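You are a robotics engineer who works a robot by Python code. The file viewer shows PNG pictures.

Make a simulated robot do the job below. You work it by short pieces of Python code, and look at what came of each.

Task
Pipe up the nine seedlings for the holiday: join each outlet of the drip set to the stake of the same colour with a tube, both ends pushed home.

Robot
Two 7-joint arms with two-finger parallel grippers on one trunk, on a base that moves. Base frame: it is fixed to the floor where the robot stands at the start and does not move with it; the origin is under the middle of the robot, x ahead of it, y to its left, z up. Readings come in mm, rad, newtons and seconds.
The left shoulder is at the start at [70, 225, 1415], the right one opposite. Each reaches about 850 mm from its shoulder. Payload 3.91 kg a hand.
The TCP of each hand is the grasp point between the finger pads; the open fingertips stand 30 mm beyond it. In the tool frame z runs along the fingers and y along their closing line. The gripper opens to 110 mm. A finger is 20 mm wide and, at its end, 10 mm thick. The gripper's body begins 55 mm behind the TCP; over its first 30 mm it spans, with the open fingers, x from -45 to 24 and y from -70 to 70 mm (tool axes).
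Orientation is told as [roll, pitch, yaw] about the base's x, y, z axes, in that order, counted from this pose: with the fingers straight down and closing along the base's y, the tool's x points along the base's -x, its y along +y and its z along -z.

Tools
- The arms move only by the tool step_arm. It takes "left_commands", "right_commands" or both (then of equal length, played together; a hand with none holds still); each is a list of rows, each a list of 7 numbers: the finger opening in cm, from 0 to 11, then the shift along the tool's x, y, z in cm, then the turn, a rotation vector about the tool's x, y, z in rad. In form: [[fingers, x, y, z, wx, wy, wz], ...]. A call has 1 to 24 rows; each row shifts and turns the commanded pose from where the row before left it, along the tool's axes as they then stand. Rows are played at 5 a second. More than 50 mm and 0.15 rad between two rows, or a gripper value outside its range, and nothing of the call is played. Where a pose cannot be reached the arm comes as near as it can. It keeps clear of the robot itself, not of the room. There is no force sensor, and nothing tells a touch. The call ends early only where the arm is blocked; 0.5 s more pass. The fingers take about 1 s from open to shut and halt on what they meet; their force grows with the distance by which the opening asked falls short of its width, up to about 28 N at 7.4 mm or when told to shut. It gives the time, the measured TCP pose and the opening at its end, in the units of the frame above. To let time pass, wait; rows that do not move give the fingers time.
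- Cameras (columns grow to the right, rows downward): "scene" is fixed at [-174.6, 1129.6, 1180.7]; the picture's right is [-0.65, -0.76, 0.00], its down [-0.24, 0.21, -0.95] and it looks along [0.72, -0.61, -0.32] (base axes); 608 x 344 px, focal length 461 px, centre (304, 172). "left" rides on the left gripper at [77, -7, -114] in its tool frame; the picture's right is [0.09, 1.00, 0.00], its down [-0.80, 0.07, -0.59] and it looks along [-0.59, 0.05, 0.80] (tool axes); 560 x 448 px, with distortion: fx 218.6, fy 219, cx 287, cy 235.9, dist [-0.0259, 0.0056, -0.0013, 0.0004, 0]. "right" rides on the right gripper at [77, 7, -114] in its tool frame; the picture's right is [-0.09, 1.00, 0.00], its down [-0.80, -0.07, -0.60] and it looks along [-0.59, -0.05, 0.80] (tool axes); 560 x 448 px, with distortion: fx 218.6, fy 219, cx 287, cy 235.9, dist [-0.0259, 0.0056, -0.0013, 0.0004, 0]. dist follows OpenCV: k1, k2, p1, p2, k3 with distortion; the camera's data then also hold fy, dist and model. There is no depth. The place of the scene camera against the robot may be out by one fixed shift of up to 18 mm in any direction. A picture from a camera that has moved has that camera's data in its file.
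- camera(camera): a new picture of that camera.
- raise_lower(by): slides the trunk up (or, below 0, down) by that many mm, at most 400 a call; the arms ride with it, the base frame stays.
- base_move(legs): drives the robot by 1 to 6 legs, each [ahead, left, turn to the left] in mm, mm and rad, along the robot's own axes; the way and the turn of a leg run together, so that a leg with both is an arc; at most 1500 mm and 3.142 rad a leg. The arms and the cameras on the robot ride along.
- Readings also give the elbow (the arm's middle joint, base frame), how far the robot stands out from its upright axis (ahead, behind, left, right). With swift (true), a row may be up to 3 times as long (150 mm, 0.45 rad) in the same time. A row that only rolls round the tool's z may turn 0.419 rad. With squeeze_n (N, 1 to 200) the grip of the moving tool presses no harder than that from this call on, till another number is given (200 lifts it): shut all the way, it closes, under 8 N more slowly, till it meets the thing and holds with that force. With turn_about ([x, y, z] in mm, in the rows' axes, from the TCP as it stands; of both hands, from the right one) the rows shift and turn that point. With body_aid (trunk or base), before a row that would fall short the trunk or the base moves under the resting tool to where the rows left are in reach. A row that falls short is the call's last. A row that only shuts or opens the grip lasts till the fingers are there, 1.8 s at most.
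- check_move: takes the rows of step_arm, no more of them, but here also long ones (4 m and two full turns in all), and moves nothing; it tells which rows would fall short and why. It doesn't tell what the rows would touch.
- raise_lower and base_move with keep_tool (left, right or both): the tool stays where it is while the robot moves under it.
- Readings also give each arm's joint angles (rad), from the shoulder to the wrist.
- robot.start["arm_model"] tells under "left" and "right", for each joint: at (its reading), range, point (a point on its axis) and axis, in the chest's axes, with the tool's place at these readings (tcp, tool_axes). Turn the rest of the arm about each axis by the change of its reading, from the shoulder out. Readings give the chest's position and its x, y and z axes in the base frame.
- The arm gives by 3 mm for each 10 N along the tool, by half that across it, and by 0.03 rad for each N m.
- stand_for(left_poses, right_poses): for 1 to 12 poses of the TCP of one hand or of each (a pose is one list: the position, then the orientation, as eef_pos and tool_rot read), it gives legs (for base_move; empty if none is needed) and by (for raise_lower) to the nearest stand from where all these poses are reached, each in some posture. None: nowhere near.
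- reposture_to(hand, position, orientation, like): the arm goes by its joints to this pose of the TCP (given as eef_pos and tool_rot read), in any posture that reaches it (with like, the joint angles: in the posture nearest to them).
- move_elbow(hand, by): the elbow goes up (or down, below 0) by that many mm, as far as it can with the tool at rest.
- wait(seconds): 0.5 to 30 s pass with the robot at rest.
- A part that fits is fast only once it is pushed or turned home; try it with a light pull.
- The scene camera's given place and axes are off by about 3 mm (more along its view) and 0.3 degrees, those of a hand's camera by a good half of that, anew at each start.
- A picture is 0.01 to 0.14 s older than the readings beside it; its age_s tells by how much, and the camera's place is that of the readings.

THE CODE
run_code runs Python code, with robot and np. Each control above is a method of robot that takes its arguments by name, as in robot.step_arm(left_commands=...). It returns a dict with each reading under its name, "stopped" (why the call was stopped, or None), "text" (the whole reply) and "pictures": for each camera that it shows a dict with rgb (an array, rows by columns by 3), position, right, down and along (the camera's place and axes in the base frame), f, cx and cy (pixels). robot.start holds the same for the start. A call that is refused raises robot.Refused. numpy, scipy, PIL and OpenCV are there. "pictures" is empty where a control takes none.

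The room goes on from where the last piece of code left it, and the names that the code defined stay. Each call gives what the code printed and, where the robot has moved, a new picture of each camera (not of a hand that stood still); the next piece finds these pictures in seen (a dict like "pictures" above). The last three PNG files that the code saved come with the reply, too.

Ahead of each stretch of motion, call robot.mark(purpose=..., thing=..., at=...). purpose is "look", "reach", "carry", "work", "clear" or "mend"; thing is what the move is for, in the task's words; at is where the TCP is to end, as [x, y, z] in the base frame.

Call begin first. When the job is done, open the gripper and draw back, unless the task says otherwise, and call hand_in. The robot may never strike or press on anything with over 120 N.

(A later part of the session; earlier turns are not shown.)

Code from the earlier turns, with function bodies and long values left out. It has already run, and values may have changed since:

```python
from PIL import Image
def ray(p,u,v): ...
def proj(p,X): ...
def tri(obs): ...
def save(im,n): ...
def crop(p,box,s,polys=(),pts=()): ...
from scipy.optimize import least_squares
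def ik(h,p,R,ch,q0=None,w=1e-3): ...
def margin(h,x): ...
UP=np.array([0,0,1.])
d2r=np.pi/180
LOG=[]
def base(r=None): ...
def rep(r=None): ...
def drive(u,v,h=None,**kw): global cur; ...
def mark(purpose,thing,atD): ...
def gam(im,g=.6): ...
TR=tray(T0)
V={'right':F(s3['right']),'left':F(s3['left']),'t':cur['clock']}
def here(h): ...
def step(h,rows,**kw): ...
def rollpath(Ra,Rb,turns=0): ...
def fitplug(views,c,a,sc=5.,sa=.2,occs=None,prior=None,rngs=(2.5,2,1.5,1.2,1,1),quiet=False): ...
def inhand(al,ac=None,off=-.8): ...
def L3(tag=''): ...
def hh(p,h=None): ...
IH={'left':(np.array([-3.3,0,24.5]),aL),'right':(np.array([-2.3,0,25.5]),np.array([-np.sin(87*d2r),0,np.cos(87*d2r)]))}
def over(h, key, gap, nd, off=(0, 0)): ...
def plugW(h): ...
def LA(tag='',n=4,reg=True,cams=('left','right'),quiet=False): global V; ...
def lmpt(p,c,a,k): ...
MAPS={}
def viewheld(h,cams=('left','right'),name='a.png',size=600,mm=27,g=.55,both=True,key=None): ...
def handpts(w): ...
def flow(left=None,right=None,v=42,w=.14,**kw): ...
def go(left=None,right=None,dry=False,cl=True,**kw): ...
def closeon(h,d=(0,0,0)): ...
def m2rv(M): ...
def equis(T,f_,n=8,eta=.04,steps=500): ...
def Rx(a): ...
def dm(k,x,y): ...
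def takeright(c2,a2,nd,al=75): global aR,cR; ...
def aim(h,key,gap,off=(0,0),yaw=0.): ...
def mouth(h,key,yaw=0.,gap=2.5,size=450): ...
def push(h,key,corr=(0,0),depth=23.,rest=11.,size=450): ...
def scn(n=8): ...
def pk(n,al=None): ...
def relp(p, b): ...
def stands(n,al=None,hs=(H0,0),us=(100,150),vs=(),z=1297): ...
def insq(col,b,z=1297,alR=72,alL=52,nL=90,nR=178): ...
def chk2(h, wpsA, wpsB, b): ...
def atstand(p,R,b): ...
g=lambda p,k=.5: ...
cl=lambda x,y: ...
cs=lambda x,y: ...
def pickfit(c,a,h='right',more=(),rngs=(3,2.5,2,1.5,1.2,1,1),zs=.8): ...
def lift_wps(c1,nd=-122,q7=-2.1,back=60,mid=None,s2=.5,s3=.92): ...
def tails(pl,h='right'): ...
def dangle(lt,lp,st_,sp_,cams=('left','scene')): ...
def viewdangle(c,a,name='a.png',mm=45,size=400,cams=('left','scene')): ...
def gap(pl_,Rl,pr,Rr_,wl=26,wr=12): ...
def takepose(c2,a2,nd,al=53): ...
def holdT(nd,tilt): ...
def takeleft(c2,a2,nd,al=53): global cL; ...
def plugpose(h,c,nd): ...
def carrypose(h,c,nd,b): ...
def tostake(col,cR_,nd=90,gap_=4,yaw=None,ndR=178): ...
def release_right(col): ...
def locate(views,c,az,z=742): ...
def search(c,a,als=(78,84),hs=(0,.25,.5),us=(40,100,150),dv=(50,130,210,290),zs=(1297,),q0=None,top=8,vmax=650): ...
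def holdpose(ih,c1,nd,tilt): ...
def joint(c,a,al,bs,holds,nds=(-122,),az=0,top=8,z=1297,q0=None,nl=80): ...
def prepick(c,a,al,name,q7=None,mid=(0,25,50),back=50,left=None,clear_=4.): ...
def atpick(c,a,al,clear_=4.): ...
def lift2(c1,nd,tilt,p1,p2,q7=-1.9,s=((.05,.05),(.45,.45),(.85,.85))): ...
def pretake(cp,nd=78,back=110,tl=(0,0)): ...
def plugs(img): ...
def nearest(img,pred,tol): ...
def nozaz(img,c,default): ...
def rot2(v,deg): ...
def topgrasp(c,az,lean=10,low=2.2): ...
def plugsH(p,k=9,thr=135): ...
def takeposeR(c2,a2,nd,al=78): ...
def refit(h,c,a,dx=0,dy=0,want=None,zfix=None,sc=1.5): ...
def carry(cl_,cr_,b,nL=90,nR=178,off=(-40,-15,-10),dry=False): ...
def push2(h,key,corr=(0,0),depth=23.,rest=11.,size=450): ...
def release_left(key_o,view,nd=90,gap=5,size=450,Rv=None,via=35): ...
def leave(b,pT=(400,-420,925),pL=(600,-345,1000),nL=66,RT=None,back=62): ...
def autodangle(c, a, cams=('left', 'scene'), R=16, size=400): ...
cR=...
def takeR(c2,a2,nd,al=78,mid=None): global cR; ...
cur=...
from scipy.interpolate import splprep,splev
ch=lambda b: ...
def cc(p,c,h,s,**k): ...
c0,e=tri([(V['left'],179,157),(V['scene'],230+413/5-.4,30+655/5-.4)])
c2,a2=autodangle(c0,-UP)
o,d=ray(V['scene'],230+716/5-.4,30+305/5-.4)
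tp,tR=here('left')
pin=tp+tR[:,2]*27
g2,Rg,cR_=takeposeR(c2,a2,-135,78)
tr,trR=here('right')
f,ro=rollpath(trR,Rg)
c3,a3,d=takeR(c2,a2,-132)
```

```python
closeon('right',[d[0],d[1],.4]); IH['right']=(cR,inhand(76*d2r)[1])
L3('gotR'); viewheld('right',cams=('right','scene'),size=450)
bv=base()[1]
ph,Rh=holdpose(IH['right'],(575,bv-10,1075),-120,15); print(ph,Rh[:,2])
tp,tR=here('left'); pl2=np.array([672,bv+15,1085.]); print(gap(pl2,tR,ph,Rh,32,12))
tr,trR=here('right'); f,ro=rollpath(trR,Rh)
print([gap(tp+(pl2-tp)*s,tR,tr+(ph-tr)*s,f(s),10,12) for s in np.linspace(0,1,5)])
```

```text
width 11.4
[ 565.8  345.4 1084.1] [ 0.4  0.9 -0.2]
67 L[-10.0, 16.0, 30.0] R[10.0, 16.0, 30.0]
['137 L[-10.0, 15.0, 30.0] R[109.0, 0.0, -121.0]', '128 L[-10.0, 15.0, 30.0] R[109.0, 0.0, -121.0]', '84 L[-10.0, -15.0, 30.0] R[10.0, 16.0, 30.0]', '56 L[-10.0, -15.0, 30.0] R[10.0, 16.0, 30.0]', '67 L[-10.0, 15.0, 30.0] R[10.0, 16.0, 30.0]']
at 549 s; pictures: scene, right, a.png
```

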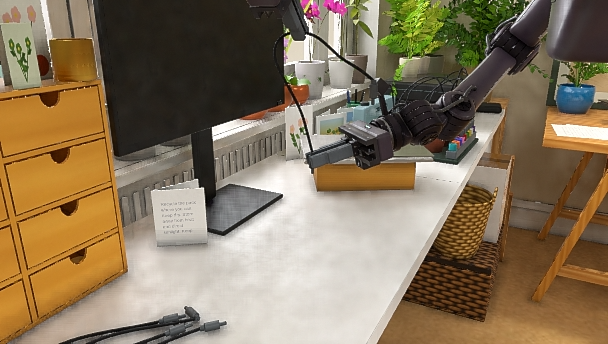

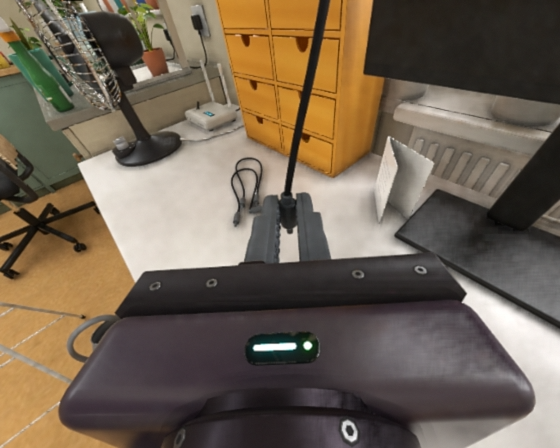

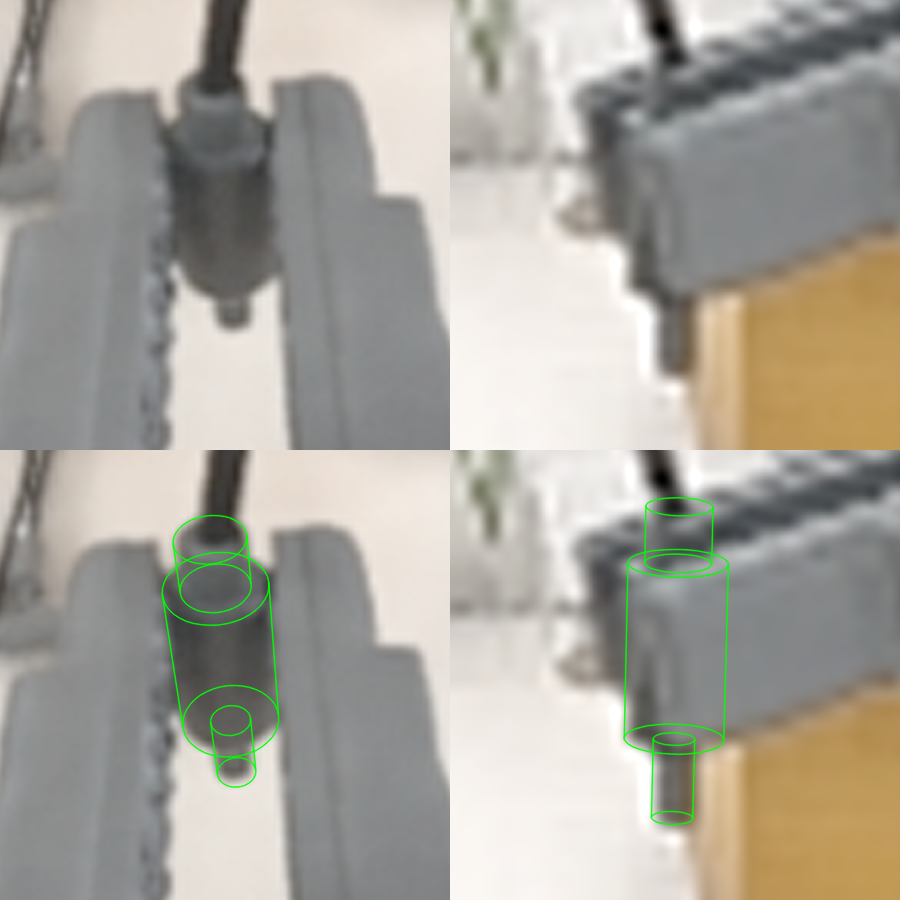

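```python
tp,tR=here('left'); tr,trR=here('right')
cp=np.array([575+75,bv-10,1075-215.]); ppre,Rpre=pretake(cp,nd=82); print(ppre)
fl,ro=rollpath(tR,Rpre); print('roll',ro); fr,_=rollpath(trR,Rh)
pl2=np.array([672,bv+38,1055.])
wL=[(.55,np.array([662,468,1125.]),fl(.75),.2),(1,pl2,Rpre,.2)]
wR=[(.55,np.array([572,378,990.]),fr(.5),0),(1,ph,Rh,0)]
pl,sw=flow(wL,wR,v=24,w=.12)
print([int(gap(a,b,c,d,10,12).split()[0]) for a,b,c,d in zip(*pl[1]['left'],*pl[1]['right'])])
mark('carry','tube, held up by one plug',ph)
ok=go(wL,wR,v=24,w=.12)
L3('holdE'); save(crop(g(V['scene'],.6),(230,30,400,230),5),'a.png')
```

```text
[668.  494.4 928.9]
roll 1.6621290475642965
[137, 138, 141, 144, 148, 152, 155, 159, 163, 159, 153, 144, 132, 117, 96, 77, 64, 67, 71]
left clearance {}
right clearance {}
rows 18 | every row is in reach
at 553 s; pictures: scene, right, left, a.png
```

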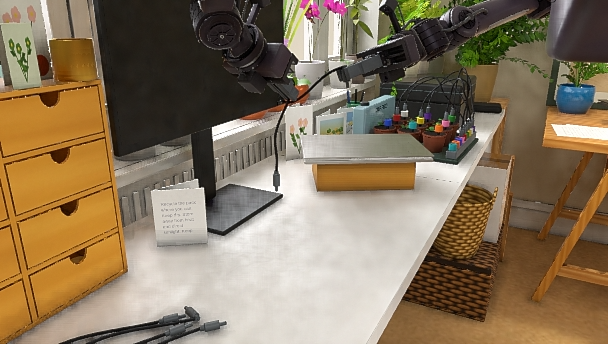

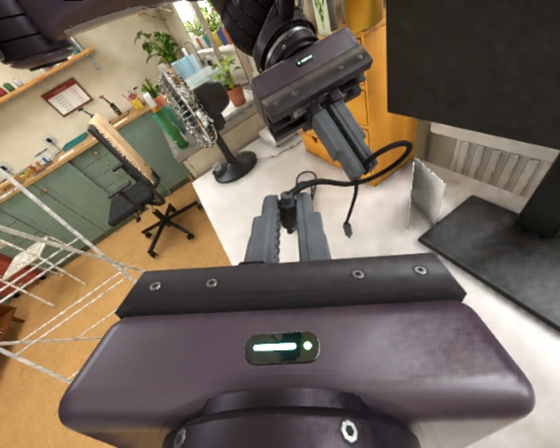

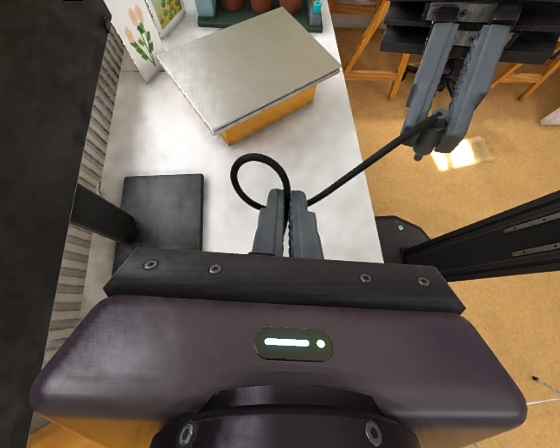

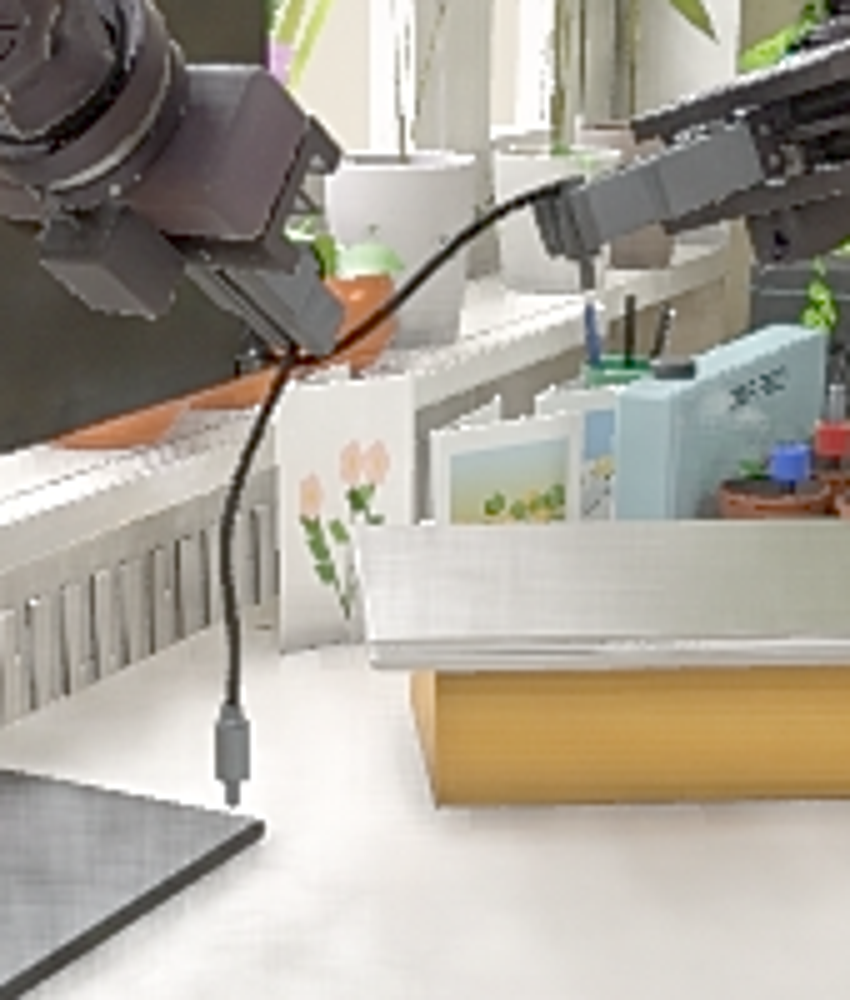

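```python
mark('clear','middle of the tube',ppre)
step('left',[[3.2,0,0,0,0,0,0]])
tp,tR=here('left'); mark('reach','hanging plug of the tube',ppre)
ok=go([(.4,tp-tR[:,2]*60+[0,15,-25],tR,3.2),(1,ppre+[0,10,0],Rpre,3.2)],None,v=26,w=.1)
L3('preE'); save(crop(g(V['scene'],.6),(230,30,400,260),4),'a.png')
```

```text
left clearance {}
rows 11 | every row is in reach
at 558 s; pictures: scene, left, a.png
```

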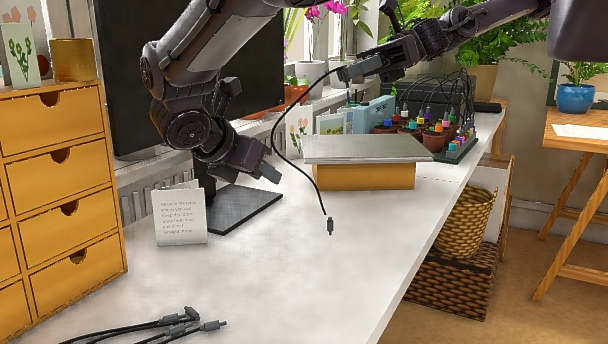

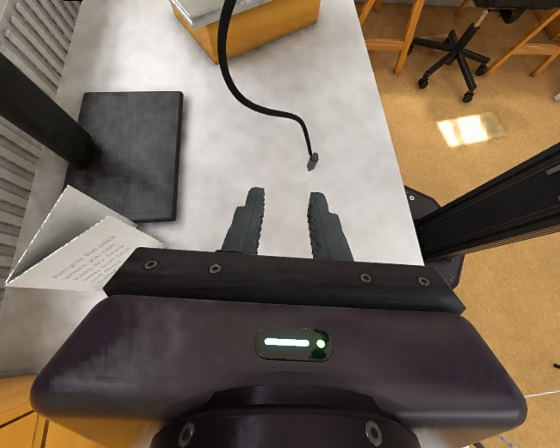

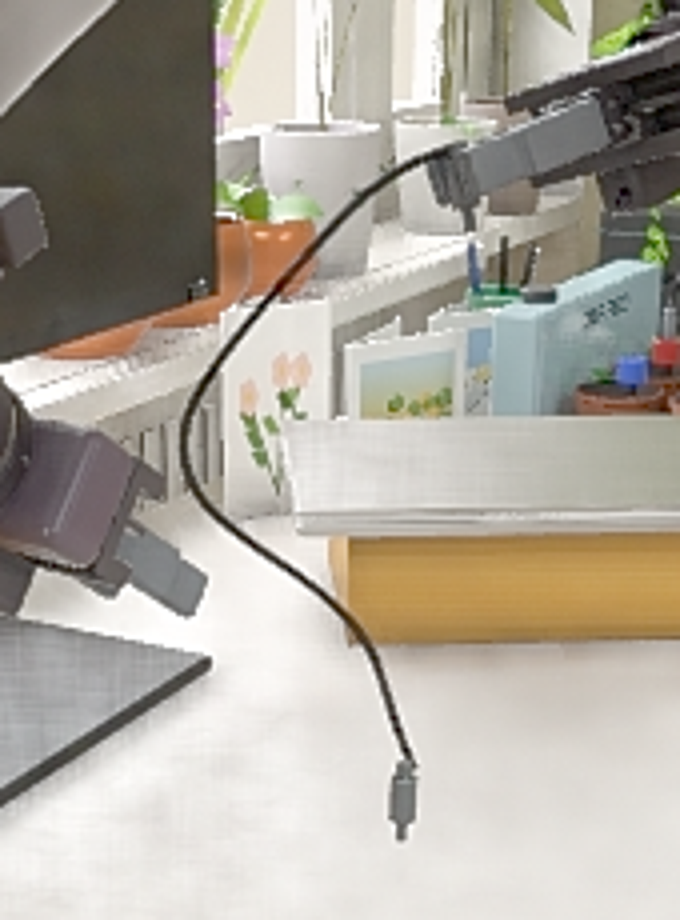

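```python
old=V['scene']; L3('preE2')
c0,e=tri([(V['left'],313.5,160),(V['scene'],330.5,226)]); print(c0,e,cur['clock'])
c2,a2=autodangle(c0,-UP); print(c2,a2)
g2,Rg,cL=takepose(c2,a2,86); print(g2, 'lowest',(handpts(32)@Rg.T+g2)[:,2].min())
```

```text
[602.8 352.6 777. ] [0.8, 0.8] 557.0
coarse [608.4 380.  784.6] [2.3, 2.3]
plug [608.6 383.7 786.1] [-0.018  0.001 -1.   ] sd [0.11, 0.23, 0.32] [0.012, 0.01] bias [-0.06, -0.09] n [82, 94] rms 0.42
[608.6 383.7 786.1] [-0.  0. -1.]
[610.1 400.3 803.8] lowest 777.3322490396539
at 561 s; pictures: a.png
```

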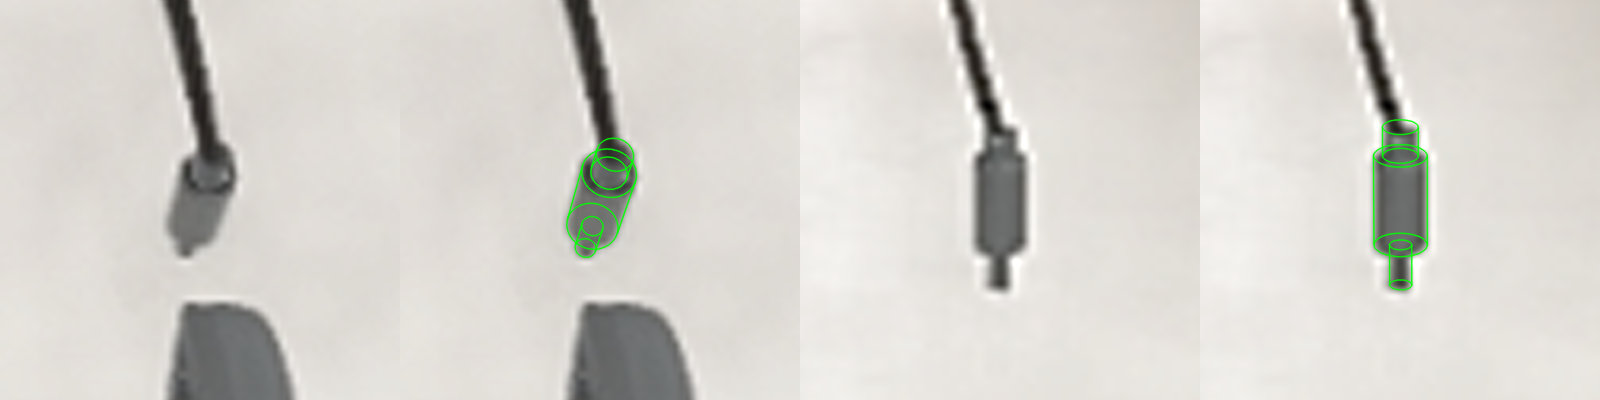

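```python
import time
for i in range(3):
    L3('preE3'); c2,a2=autodangle(c2,-UP,R=28); print(c2)
```

```text
coarse [609.  384.3 786.5] [0.4, 0.4]
plug [608.6 383.7 786.1] [-0.018  0.003 -1.   ] sd [0.11, 0.23, 0.32] [0.012, 0.01] bias [-0.07, -0.09] n [83, 94] rms 0.43
[608.6 383.7 786.1]
coarse [609.  384.3 786.6] [0.4, 0.4]
plug [608.6 383.7 786.1] [-0.019  0.004 -1.   ] sd [0.11, 0.23, 0.32] [0.012, 0.01] bias [-0.06, -0.09] n [83, 94] rms 0.43
[608.6 383.7 786.1]
coarse [609.  384.3 786.5] [0.4, 0.4]
plug [608.6 383.7 786.2] [-0.019  0.002 -1.   ] sd [0.11, 0.23, 0.32] [0.012, 0.01] bias [-0.06, -0.09] n [83, 94] rms 0.42
[608.6 383.7 786.2]
at 561 s; pictures: a.png
```

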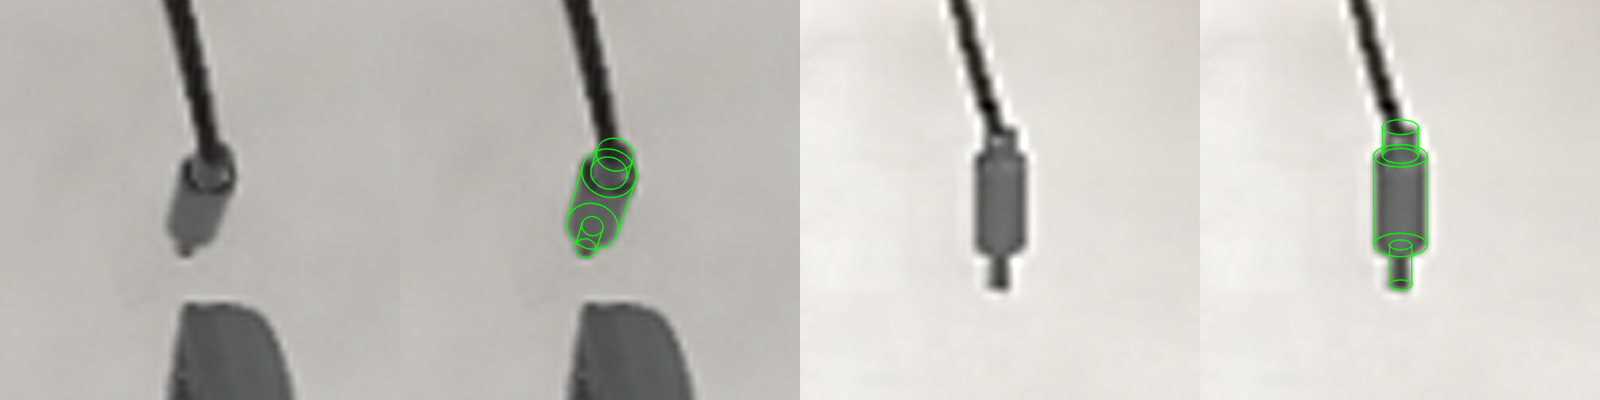

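```python
def dark(p,box,th=45):
    im=p['rgb'].astype(float).mean(2); ys,xs=np.where(im[box[1]:box[3],box[0]:box[2]]<th); return np.c_[xs+box[0],ys+box[1]]
save(np.hstack([crop(g(V['left'],.7),(180,0,360,230),4),crop(g(V['scene'],.6),(230,30,400,260),4)]),'b.png')
dk=dark(V['left'],(205,0,330,170),40); Sp=dark(V['scene'],(272,130,335,215),70)
TP=[]
for y in range(135,215,10):
    s=Sp[Sp[:,1]==y]
    if not len(s): continue
    x=np.median(s[:,0]); o,d=ray(V['scene'],x,y); X=o+d*np.linspace(900,1250,351)[:,None]; uv=proj(V['left'],X)
    ds=np.linalg.norm(uv[:,None]-dk[None],axis=2).min(1); X_=X[ds<.8]
    if len(X_): TP.append(X_.mean(0)); print(y,x,X_[0],X_[-1])
g2,Rg,cL=takepose(c2,a2,90); H=handpts(32)@Rg.T+g2
print([int(np.linalg.norm(H-X,axis=1).min()) for X in TP])
```

```text
135 286.0 [700.3 357.2 951.3] [706.6 346.3 948.1]
145 285.0 [706.  351.8 929.1] [714.7 336.8 924.2]
165 324.0 [722.3 134.1 822.2] [738.9  98.8 809.5]
175 301.5 [718.8 258.4 835.2] [735.2 227.6 823. ]
185 310.0 [645.5 360.7 858.4] [746.  162.9 775. ]
205 316.5 [669.4 281.9 781.6] [747.4 122.3 706. ]
[122, 117, 272, 161, 182, 189]
at 561 s; pictures: b.png
```

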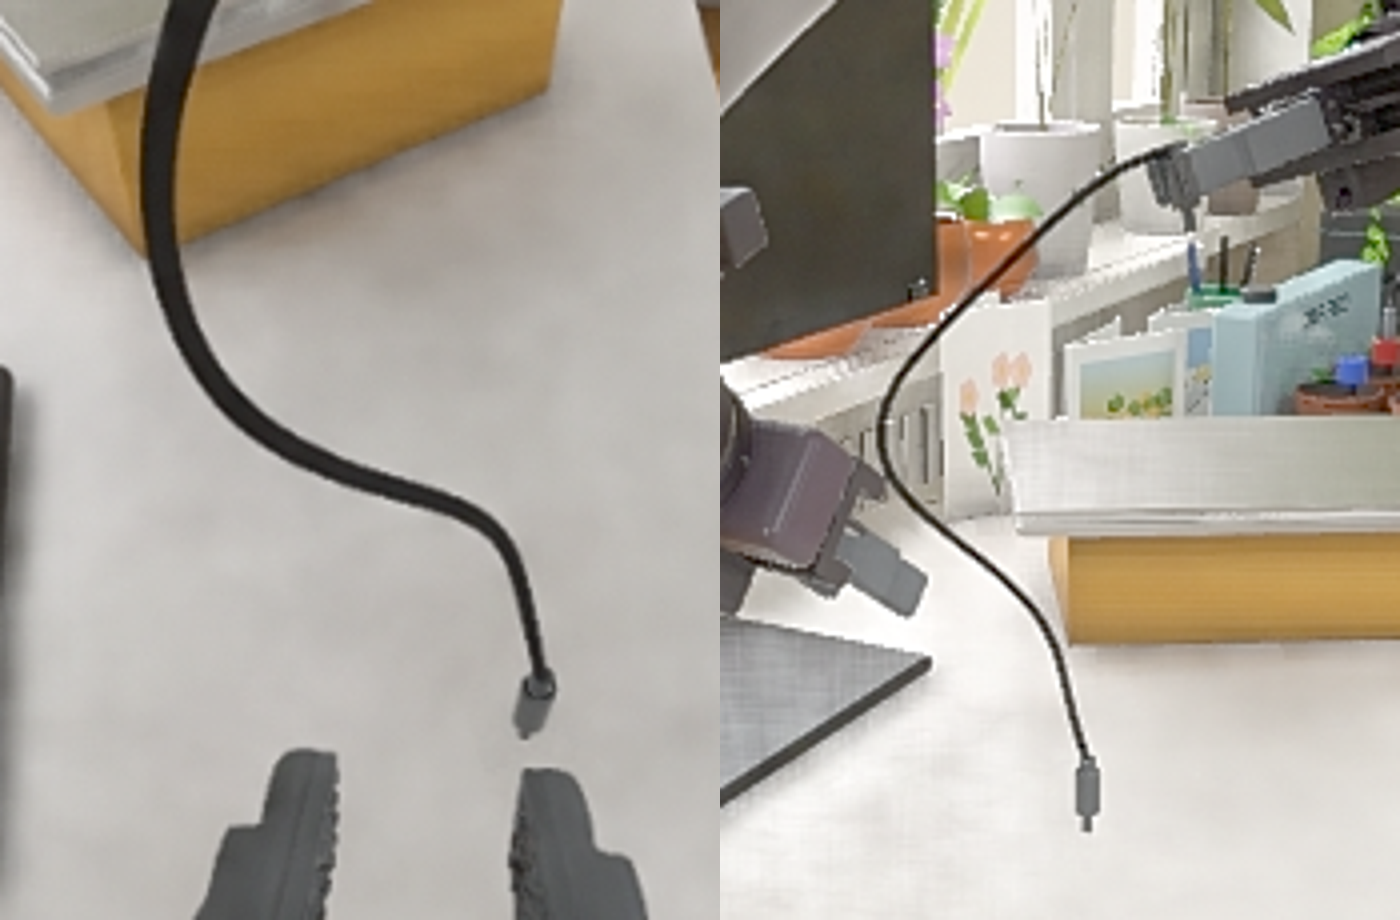

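```python
Lp=np.array([(190,0),(162,120),(160,230),(190,350),(270,440),(380,485),(470,512),(512,565),(530,625),(540,675)])/4+[180-.4,-.4]
tck,_=splprep(Lp.T,s=0); Ld=np.array(splev(np.linspace(0,1,200),tck)).T
TP=[]
for x,y in[(920,350),(885,420),(895,485),(940,535),(1000,580),(1045,630),(1070,700)]:
    q=((x-720)/4+230-.4,y/4+30-.4); b=min([tri([(V['scene'],*q),(V['left'],*l)]) for l in Ld],key=lambda r:sum(r[1])); TP.append(b[0]); print(b)
for nd in(86,95,105):
    g2,Rg,cL=takepose(c2,a2,nd); H=handpts(32)@Rg.T+g2; print(nd,[int(np.linalg.norm(H-X,axis=1).min()) for X in TP])
```

```text
(array([691. , 401.9, 991.5]), [5.4, 5.4])
(array([701.5, 410.7, 964. ]), [0.1, 0.1])
(array([653. , 481.6, 958. ]), [0.0, 0.0])
(array([706.5, 353.4, 891.4]), [0.0, 0.0])
(array([725.5, 255.1, 834. ]), [0.1, 0.1])
(array([647.5, 352.9, 851. ]), [0.0, 0.0])
(array([671.3, 275. , 779.6]), [0.0, 0.0])
86 [78, 74, 31, 86, 151, 56, 101]
95 [88, 85, 34, 97, 153, 59, 104]
105 [98, 97, 43, 110, 156, 63, 108]
at 561 s; pictures: none, as the robot has not moved
```

```python
c3,a3=takeleft(c2,a2,92)
p=V['left']; print(c3-c2)
```

```text
left clearance {}
plug [608.3 383.2 785.2] [-0.004 -0.007 -1.   ] sd [0.16, 0.4, 0.8] [0.01, 0.008] bias [-0.01, -0.05] n [18, 82] rms 0.39
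in tool [-2.9  0.9 24.7] [-0.794, -0.011, 0.607] want [-4.1  0.  24. ] move [-0.9 -1.3  0.6]
[-0.3 -0.5 -1. ]
at 564 s; pictures: scene, left, a.png
```

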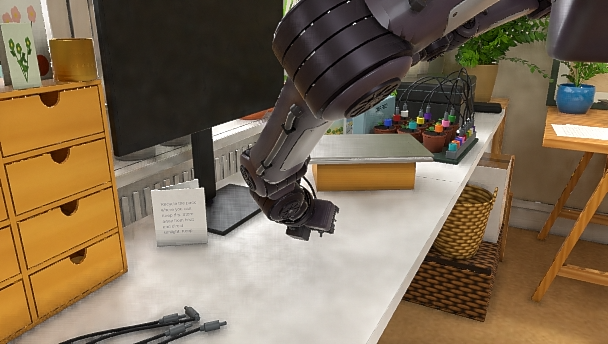

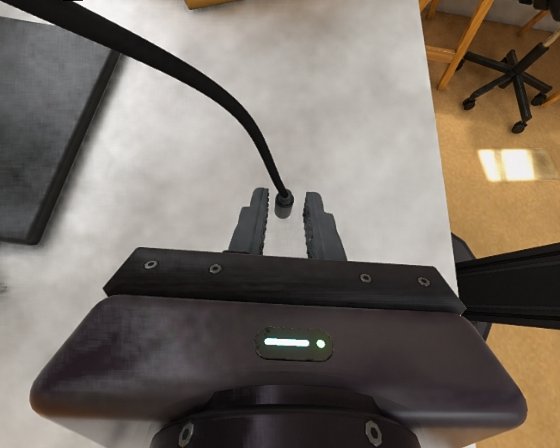

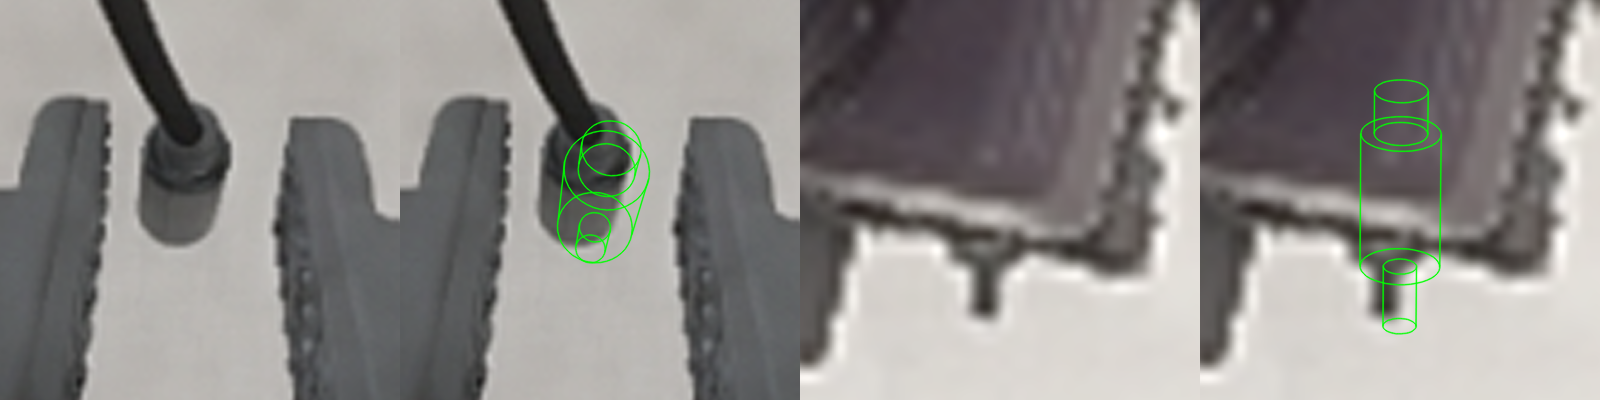

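```python
L3('atg2'); viewdangle(c3,a3,mm=30,size=400)
def mp(k,x,y): u0,v0,s=MAPS['d',k]; return np.array([x,y])/s+[u0,v0]
def fitd(obs,c,a):
    def f(x): return np.concatenate([(proj(V[k],lmpt(V[k],x,a,n))-mp(k,*xy)) for k,o in obs.items() for n,xy in o.items()])
    s=least_squares(f,c); print(np.round(s.fun,1).tolist()); return s.x
c4=fitd({'left':{'ring':(184,190),'bot':(177,245)},'scene':{'tip':(185,318)}},c3,-UP); print(c4)
p=V['left']; c5,a5=fitplug([p],c4,-UP,sc=.7,sa=.03,occs=[dict(hand=(p['tp'],p['tR'],p['w']),hulls=hh(p))],rngs=(2,1.5,1.2,1,1))
viewdangle(c5,a5,mm=30,size=400); ih=p['tR'].T@(c5-p['tp']); d=p['tR']@(ih-cL); print(ih,cL,d)
```

```text
[0.3, -0.3, -0.4, 0.4, 0.3, 0.0]
[610.6 381.5 786.2]
plug [611.4 381.4 786.6] [-0.012 -0.018 -1.   ] sd [0.05, 0.34, 0.72] [0.007, 0.007] bias [0.13] n [70] rms 0.60
[-0.6 -2.2 25.3] [-4.1  0.  24. ] [ 2.3 -3.1  2. ]
at 564 s; pictures: a.png
```

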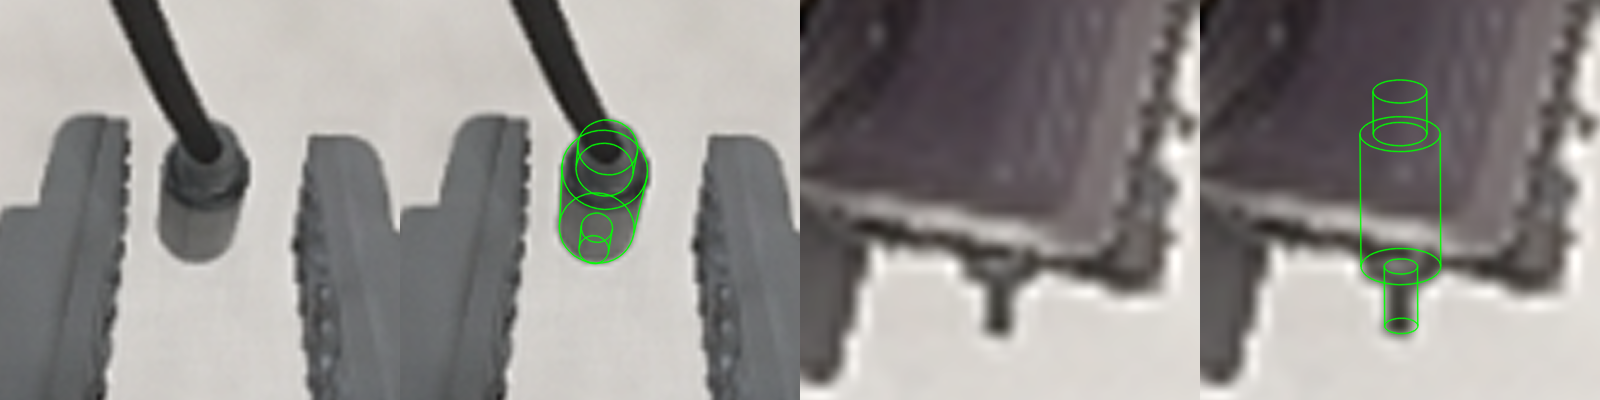

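```python
closeon('left',[2.3,-3.0,1.9]); IH['left']=inhand(53*d2r,ac=3.2,off=-1.4)
L3('gotL'); viewheld('left',cams=('left','scene'),size=450)
bB=(70,-280,-0.381)
for nm,cl_,cr_,nL,nR in[('a',(690,-265,935),(470,-300,900),98,184)]:
    carry(cl_,cr_,bB,nL,nR,dry=True)
```

```text
width 11.5
[698.5 632.4 952.9] [494.7 494.7 909.4] [115, 114, 116, 126, 139, 147, 142, 140, 140, 141, 146, 155, 165, 169, 172]
left clearance {}
right clearance {}
rows 14 | every row is in reach
at 565 s; pictures: scene, left, a.png
```

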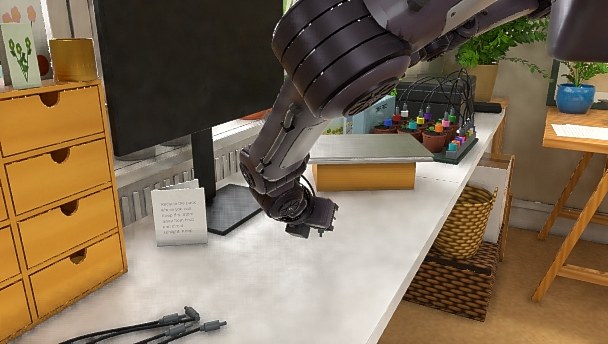

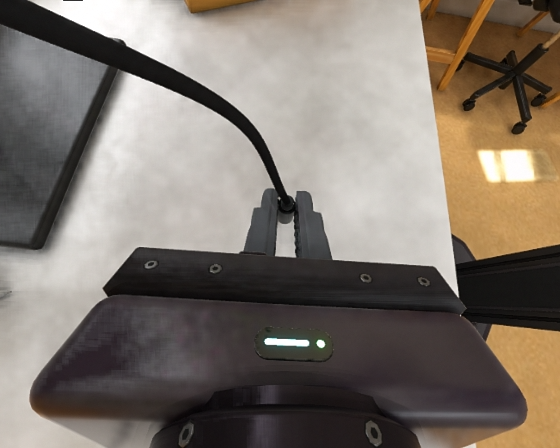

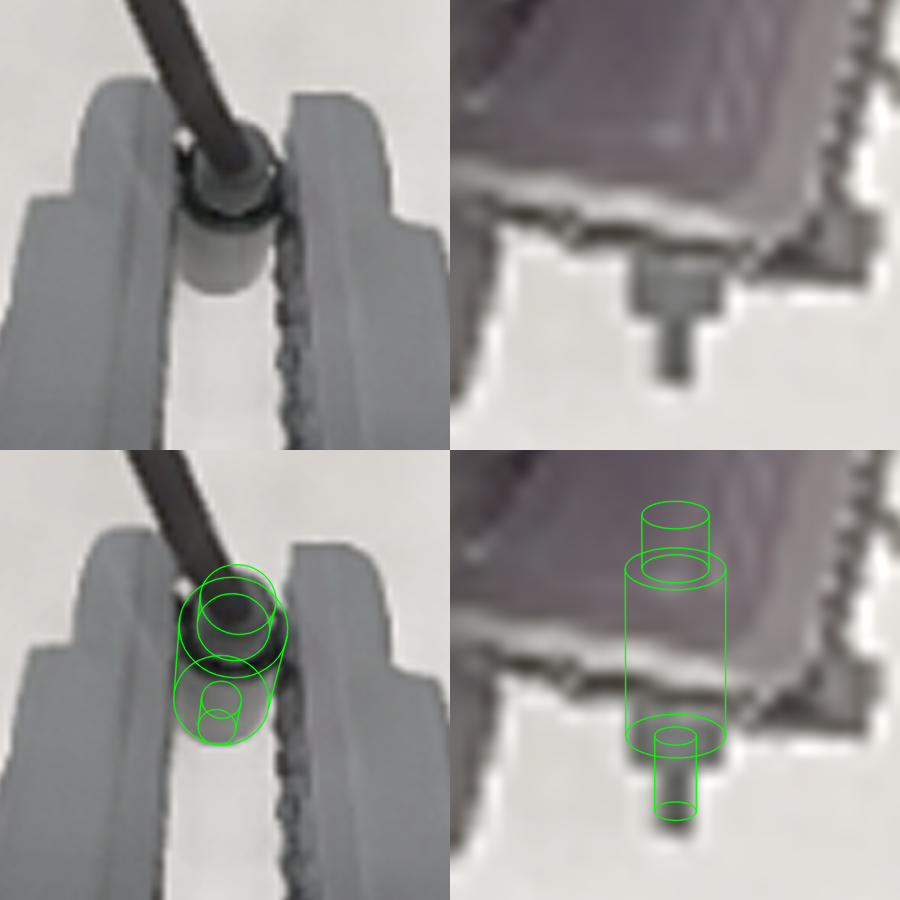

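```python
IH['left']=inhand(53*d2r,ac=4.6,off=-1.4)
def ikrep(tag,h,p,R,b,q):
    x,e,pts=ik(h,np.array(p,float),R,ch(b),np.array(q),w=3e-3); print('%-8s'%tag,h,'e%.3f m%.2f'%(e,margin(h,x).min()),np.round(x,2).tolist(),np.round(pts[3])); return x
for bB in[(70,-275,-0.381),(70,-250,-0.381)]:
    print(bB); qL=cur['left_joint angles']; qR=cur['right_joint angles']
    qL=ikrep('carry','left',*plugpose('left',(690,-255,940),98),bB,qL)
    qL=ikrep('stake','left',*over('left','s_blue',-20,100),bB,qL)
    qR=ikrep('carry','right',*plugpose('right',(460,-265,895),184),bB,qR)
    qR=ikrep('wait','right',*plugpose('right',(462,-360,842),180),bB,qR)
    qR=ikrep('outlet','right',*over('right','o_blue',-20,180),bB,qR)
print(cur['right_joint angles'])
carry((690,-255,940),(460,-265,895),(70,-260,-.381),98,184,dry=True)
```

```text
(70, -275, -0.381)
carry    left e0.000 m0.79 [1.08, 1.18, -1.5, 1.51, -0.47, 0.47, -2.21] [ 427.  111. 1242.]
stake    left e0.000 m0.79 [1.0, 0.65, -1.54, 0.99, -0.35, 0.43, -2.22] [ 476.  -20. 1170.]
carry    right e0.000 m0.04 [0.12, 0.14, -1.59, 1.58, 1.09, -0.29, -2.97] [  74. -548. 1004.]
wait     right e0.000 m0.24 [0.13, 0.32, -1.53, 1.54, 1.04, -0.22, -2.76] [  59. -599. 1013.]
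outlet   right e0.000 m0.42 [0.18, 0.31, -1.47, 1.33, 0.92, -0.14, -2.58] [  76. -600. 1015.]
(70, -250, -0.381)
carry    left e0.000 m0.81 [1.08, 1.13, -1.49, 1.51, -0.47, 0.42, -2.19] [ 435.  125. 1236.]
stake    left e0.000 m0.80 [1.01, 0.59, -1.54, 0.95, -0.35, 0.41, -2.2] [ 479.  -13. 1167.]
carry    right e0.000 m0.06 [0.14, 0.22, -1.58, 1.65, 1.07, -0.3, -2.94] [  71. -546. 1007.]
wait     right e0.000 m0.28 [0.15, 0.39, -1.53, 1.59, 1.02, -0.22, -2.73] [  55. -594. 1020.]
outlet   right e0.000 m0.46 [0.2, 0.37, -1.47, 1.36, 0.9, -0.14, -2.54] [  73. -594. 1021.]
[0.852, 1.196, -1.4, 2.244, -0.026, 0.019, -1.829]
[702.2 623.1 959.3] [479.8 505.  904.4] [115, 114, 115, 124, 137, 144, 138, 137, 137, 140, 147, 157, 164, 170, 174]
left clearance {}
right clearance {}
rows 14 | every row is in reach
at 565 s; pictures: scene
```

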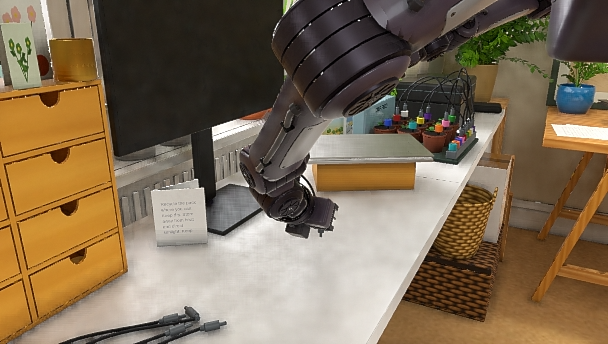

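```python
bB=(70,-262,-.381); mark('carry','tube to the blue stake',TR['s_blue']+[0,125,100])
ok=carry((690,-255,940),(462,-268,897),bB,98,189)
L3('carryE'); save(crop(g(V['scene'],.6),(130,30,430,260),4),'a.png'); rep()
```

```text
[701.4 624.9 959.3] [483.  503.1 906.4] [115, 114, 115, 124, 138, 144, 139, 138, 138, 140, 146, 157, 164, 170, 173]
left clearance {}
right clearance {}
rows 14 | every row is in reach
left [701.5 626.5 958.1] z [ 0.4  -0.69 -0.6 ] w 11.5 q [1.108, 1.164, -1.522, 1.541, -0.452, 0.426, -2.182] el [ 328.   868.6 1237.1]
right [482.4 503.8 907.2] z [ 0.84  0.49 -0.25] w 11.7 q [0.243, 0.276, -1.672, 1.702, 1.042, -0.358, -2.885] el [ 272.6   88.1 1011.9]
base [135.59, 376.139, -0.005] chest z 1297.7 stopped None t 568.7
at 569 s; pictures: scene, right, left, a.png
```

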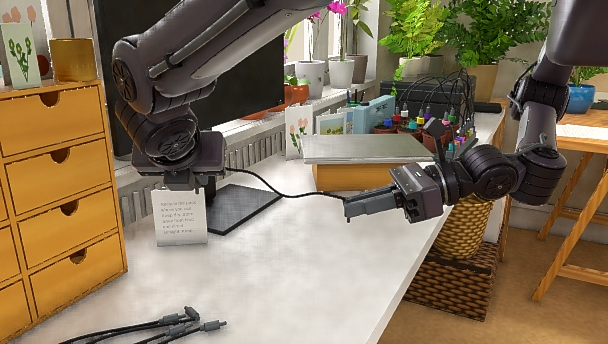

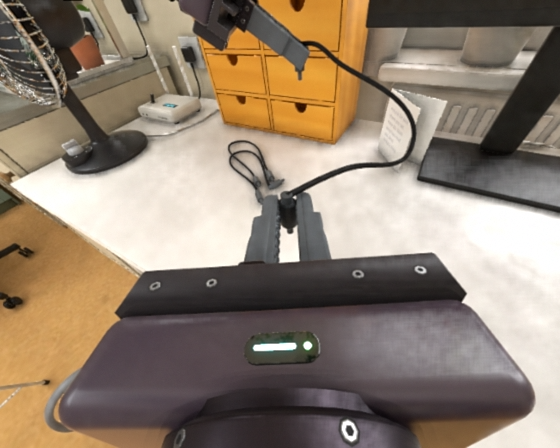

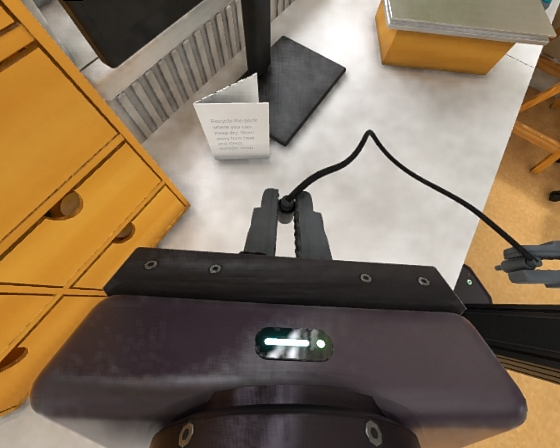

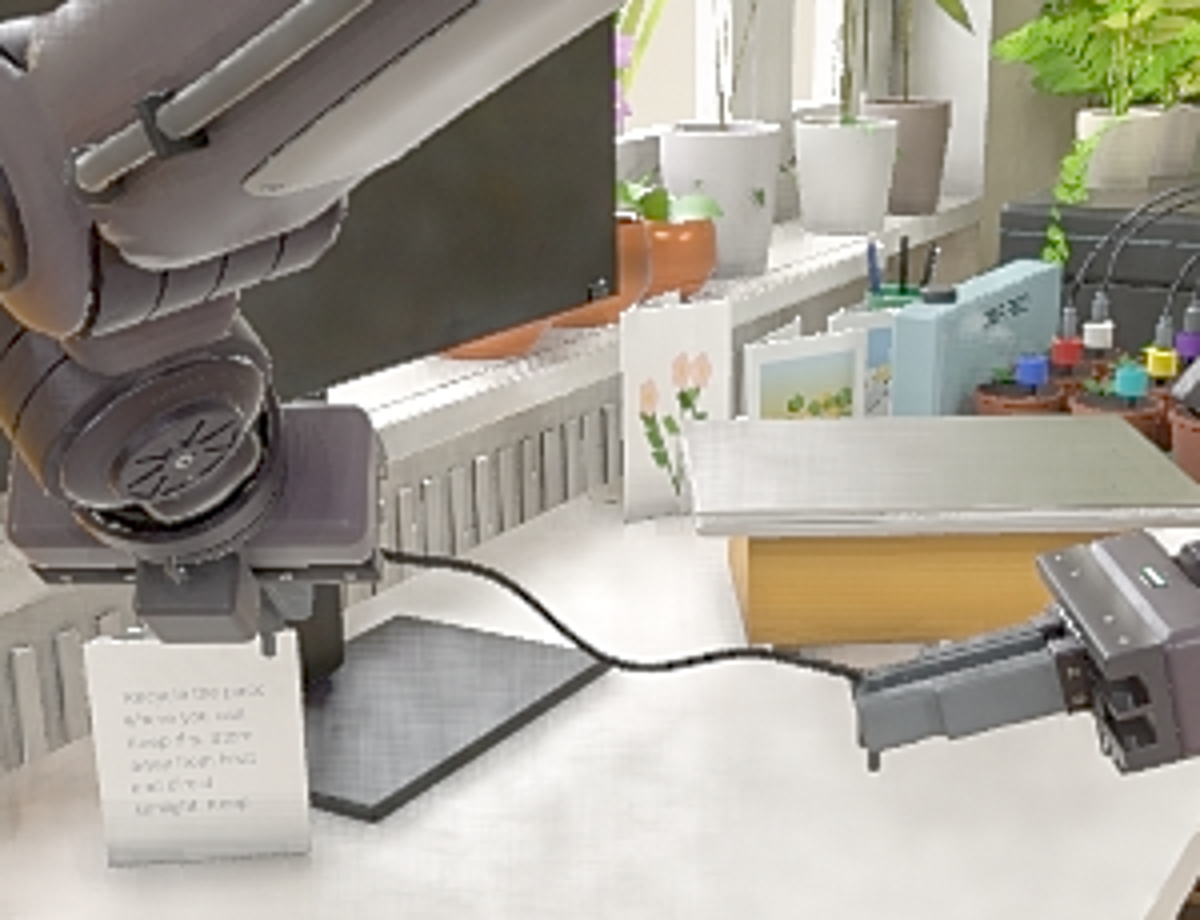

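```python
def trace(p,pts,n=200):
    tck,_=splprep(np.array(pts,float).T,s=0,k=min(3,len(pts)-1)); return np.array(splev(np.linspace(0,1,n),tck)).T
Ld=trace(0,[(289,201),(305,184),(325,171),(350,160),(363,143),(370,131),(378,143),(395,162),(425,183),(465,203),(500,231),(530,259)])
Rq=[(310,44),(335,58),(360,75),(392,95),(410,117),(413,140),(402,160),(380,165),(350,167),(320,180),(293,193)]
for q in Rq:
    r=[tri([(V['right'],*q),(V['left'],*l)]) for l in Ld]; e=np.array([sum(x[1]) for x in r]); idx=[i for i in range(1,199) if e[i]<e[i-1] and e[i]<=e[i+1] and e[i]<8]
    print(q,[(np.round(r[i][0]).tolist(),np.round(proj(V['scene'],r[i][0])).tolist()) for i in idx])
print(plugW('left')[0],plugW('right')[0])
```

```text
(310, 44) [([708.0, 595.0, 954.0], [203.0, 167.0]), ([623.0, 555.0, 970.0], [265.0, 158.0])]
(335, 58) [([696.0, 559.0, 944.0], [225.0, 168.0]), ([648.0, 542.0, 955.0], [256.0, 163.0])]
(360, 75) [([689.0, 527.0, 932.0], [241.0, 170.0]), ([667.0, 521.0, 938.0], [253.0, 167.0])]
(392, 95) [([692.0, 490.0, 915.0], [252.0, 173.0]), ([685.0, 488.0, 918.0], [256.0, 172.0])]
(410, 117) [([693.0, 465.0, 895.0], [260.0, 179.0]), ([687.0, 465.0, 897.0], [263.0, 179.0])]
(413, 140) [([693.0, 453.0, 871.0], [264.0, 190.0]), ([677.0, 453.0, 879.0], [271.0, 188.0])]
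(402, 160) [([694.0, 458.0, 842.0], [262.0, 205.0]), ([646.0, 457.0, 870.0], [285.0, 196.0])]
(380, 165) [([724.0, 485.0, 809.0], [241.0, 224.0]), ([608.0, 474.0, 883.0], [299.0, 196.0])]
(350, 167) [([563.0, 491.0, 904.0], [319.0, 192.0])]
(320, 180) [([532.0, 504.0, 909.0], [333.0, 195.0])]
(293, 193) [([509.0, 514.0, 911.0], [345.0, 199.0])]
[709.8 611.1 938.9] [500.9 515.5 897.3]
at 569 s; pictures: none, as the robot has not moved
```

```python
def sc_(i,box=(230,20,400,240),s=3): return crop(g(LOG[i][2]['scene'],.6),box,s)
save(np.hstack([sc_(i) for i in(151,167,171)]),'a.png')
save(np.vstack([np.hstack([LOG[i][2][k]['rgb'] for k in('left','right')]) for i in(154,174)]),'b.png')
```

```text
at 569 s; pictures: a.png, b.png
```

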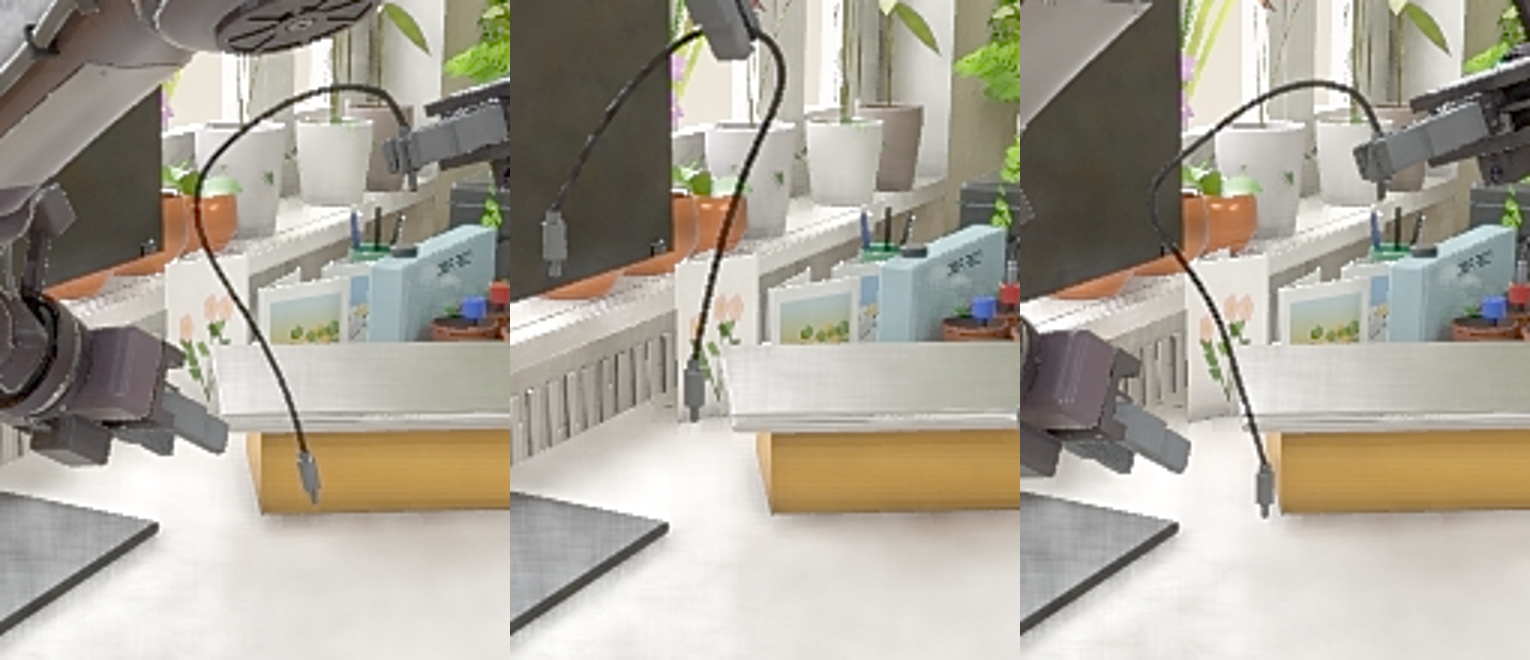

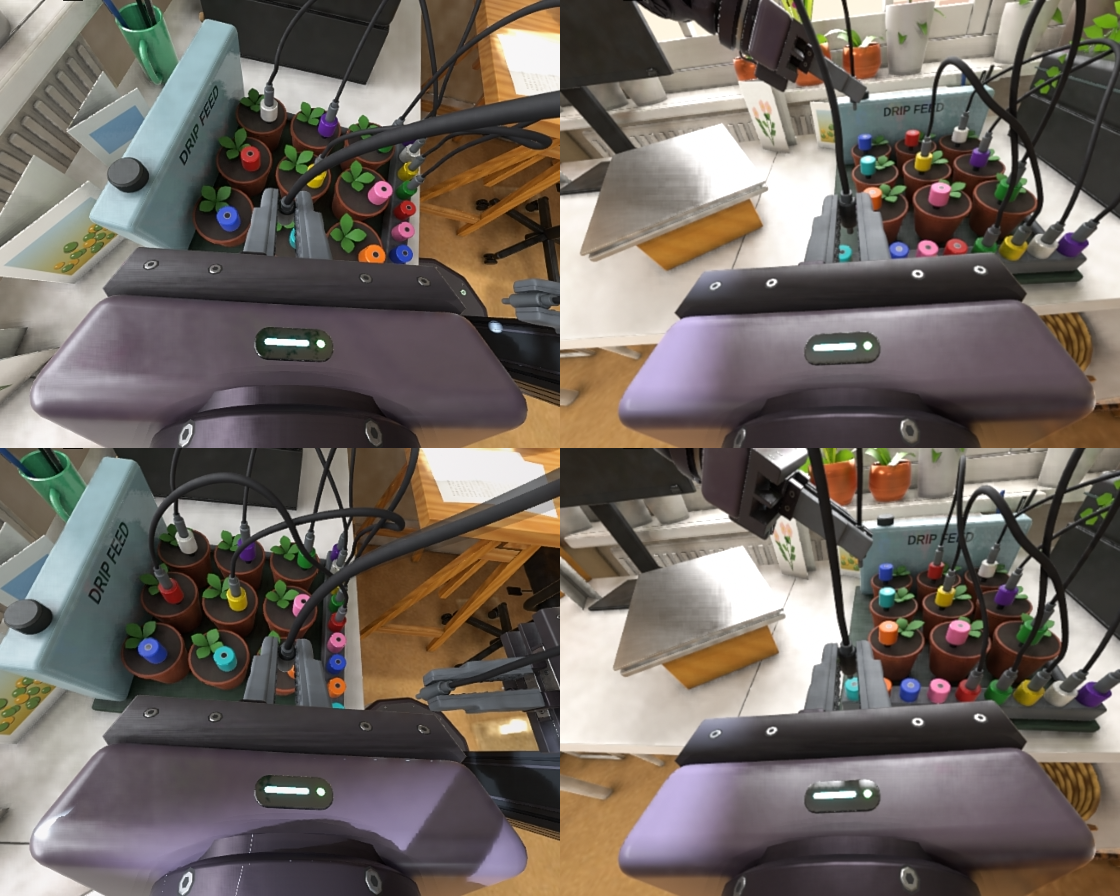

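```python
mark('carry','tube to the blue stake',plugpose('left',(690,-255,940),98)[0])
drive(*bB); rep(); LA('trayB')
viewheld('left',size=450,name='a.png'); viewheld('right',size=450,name='b.png')
```

```text
left [ 689.3 -241.5  956.2] z [ 0.11 -0.79 -0.6 ] w 11.6 q [1.108, 1.166, -1.522, 1.539, -0.454, 0.429, -2.182] el [ 431.8  123.4 1236.4]
right [ 439.7 -272.8  906. ] z [ 0.96  0.14 -0.25] w 11.6 q [0.243, 0.274, -1.672, 1.702, 1.042, -0.358, -2.887] el [  90.1 -581.2 1011.9]
base [67.133, -264.359, -0.384] chest z 1297.1 stopped None t 572.5
left reg [0.85, 0.99, -0.51, 1.53, 7.17, -3.46, -0.12] inliers 573 / 624 rms 0.30 17
right reg [-0.31, -1.27, -1.67, 0.45, -3.86, -1.74, -0.15] inliers 389 / 434 rms 0.33 12
at 572 s; pictures: scene, right, left, a.png, b.png
```

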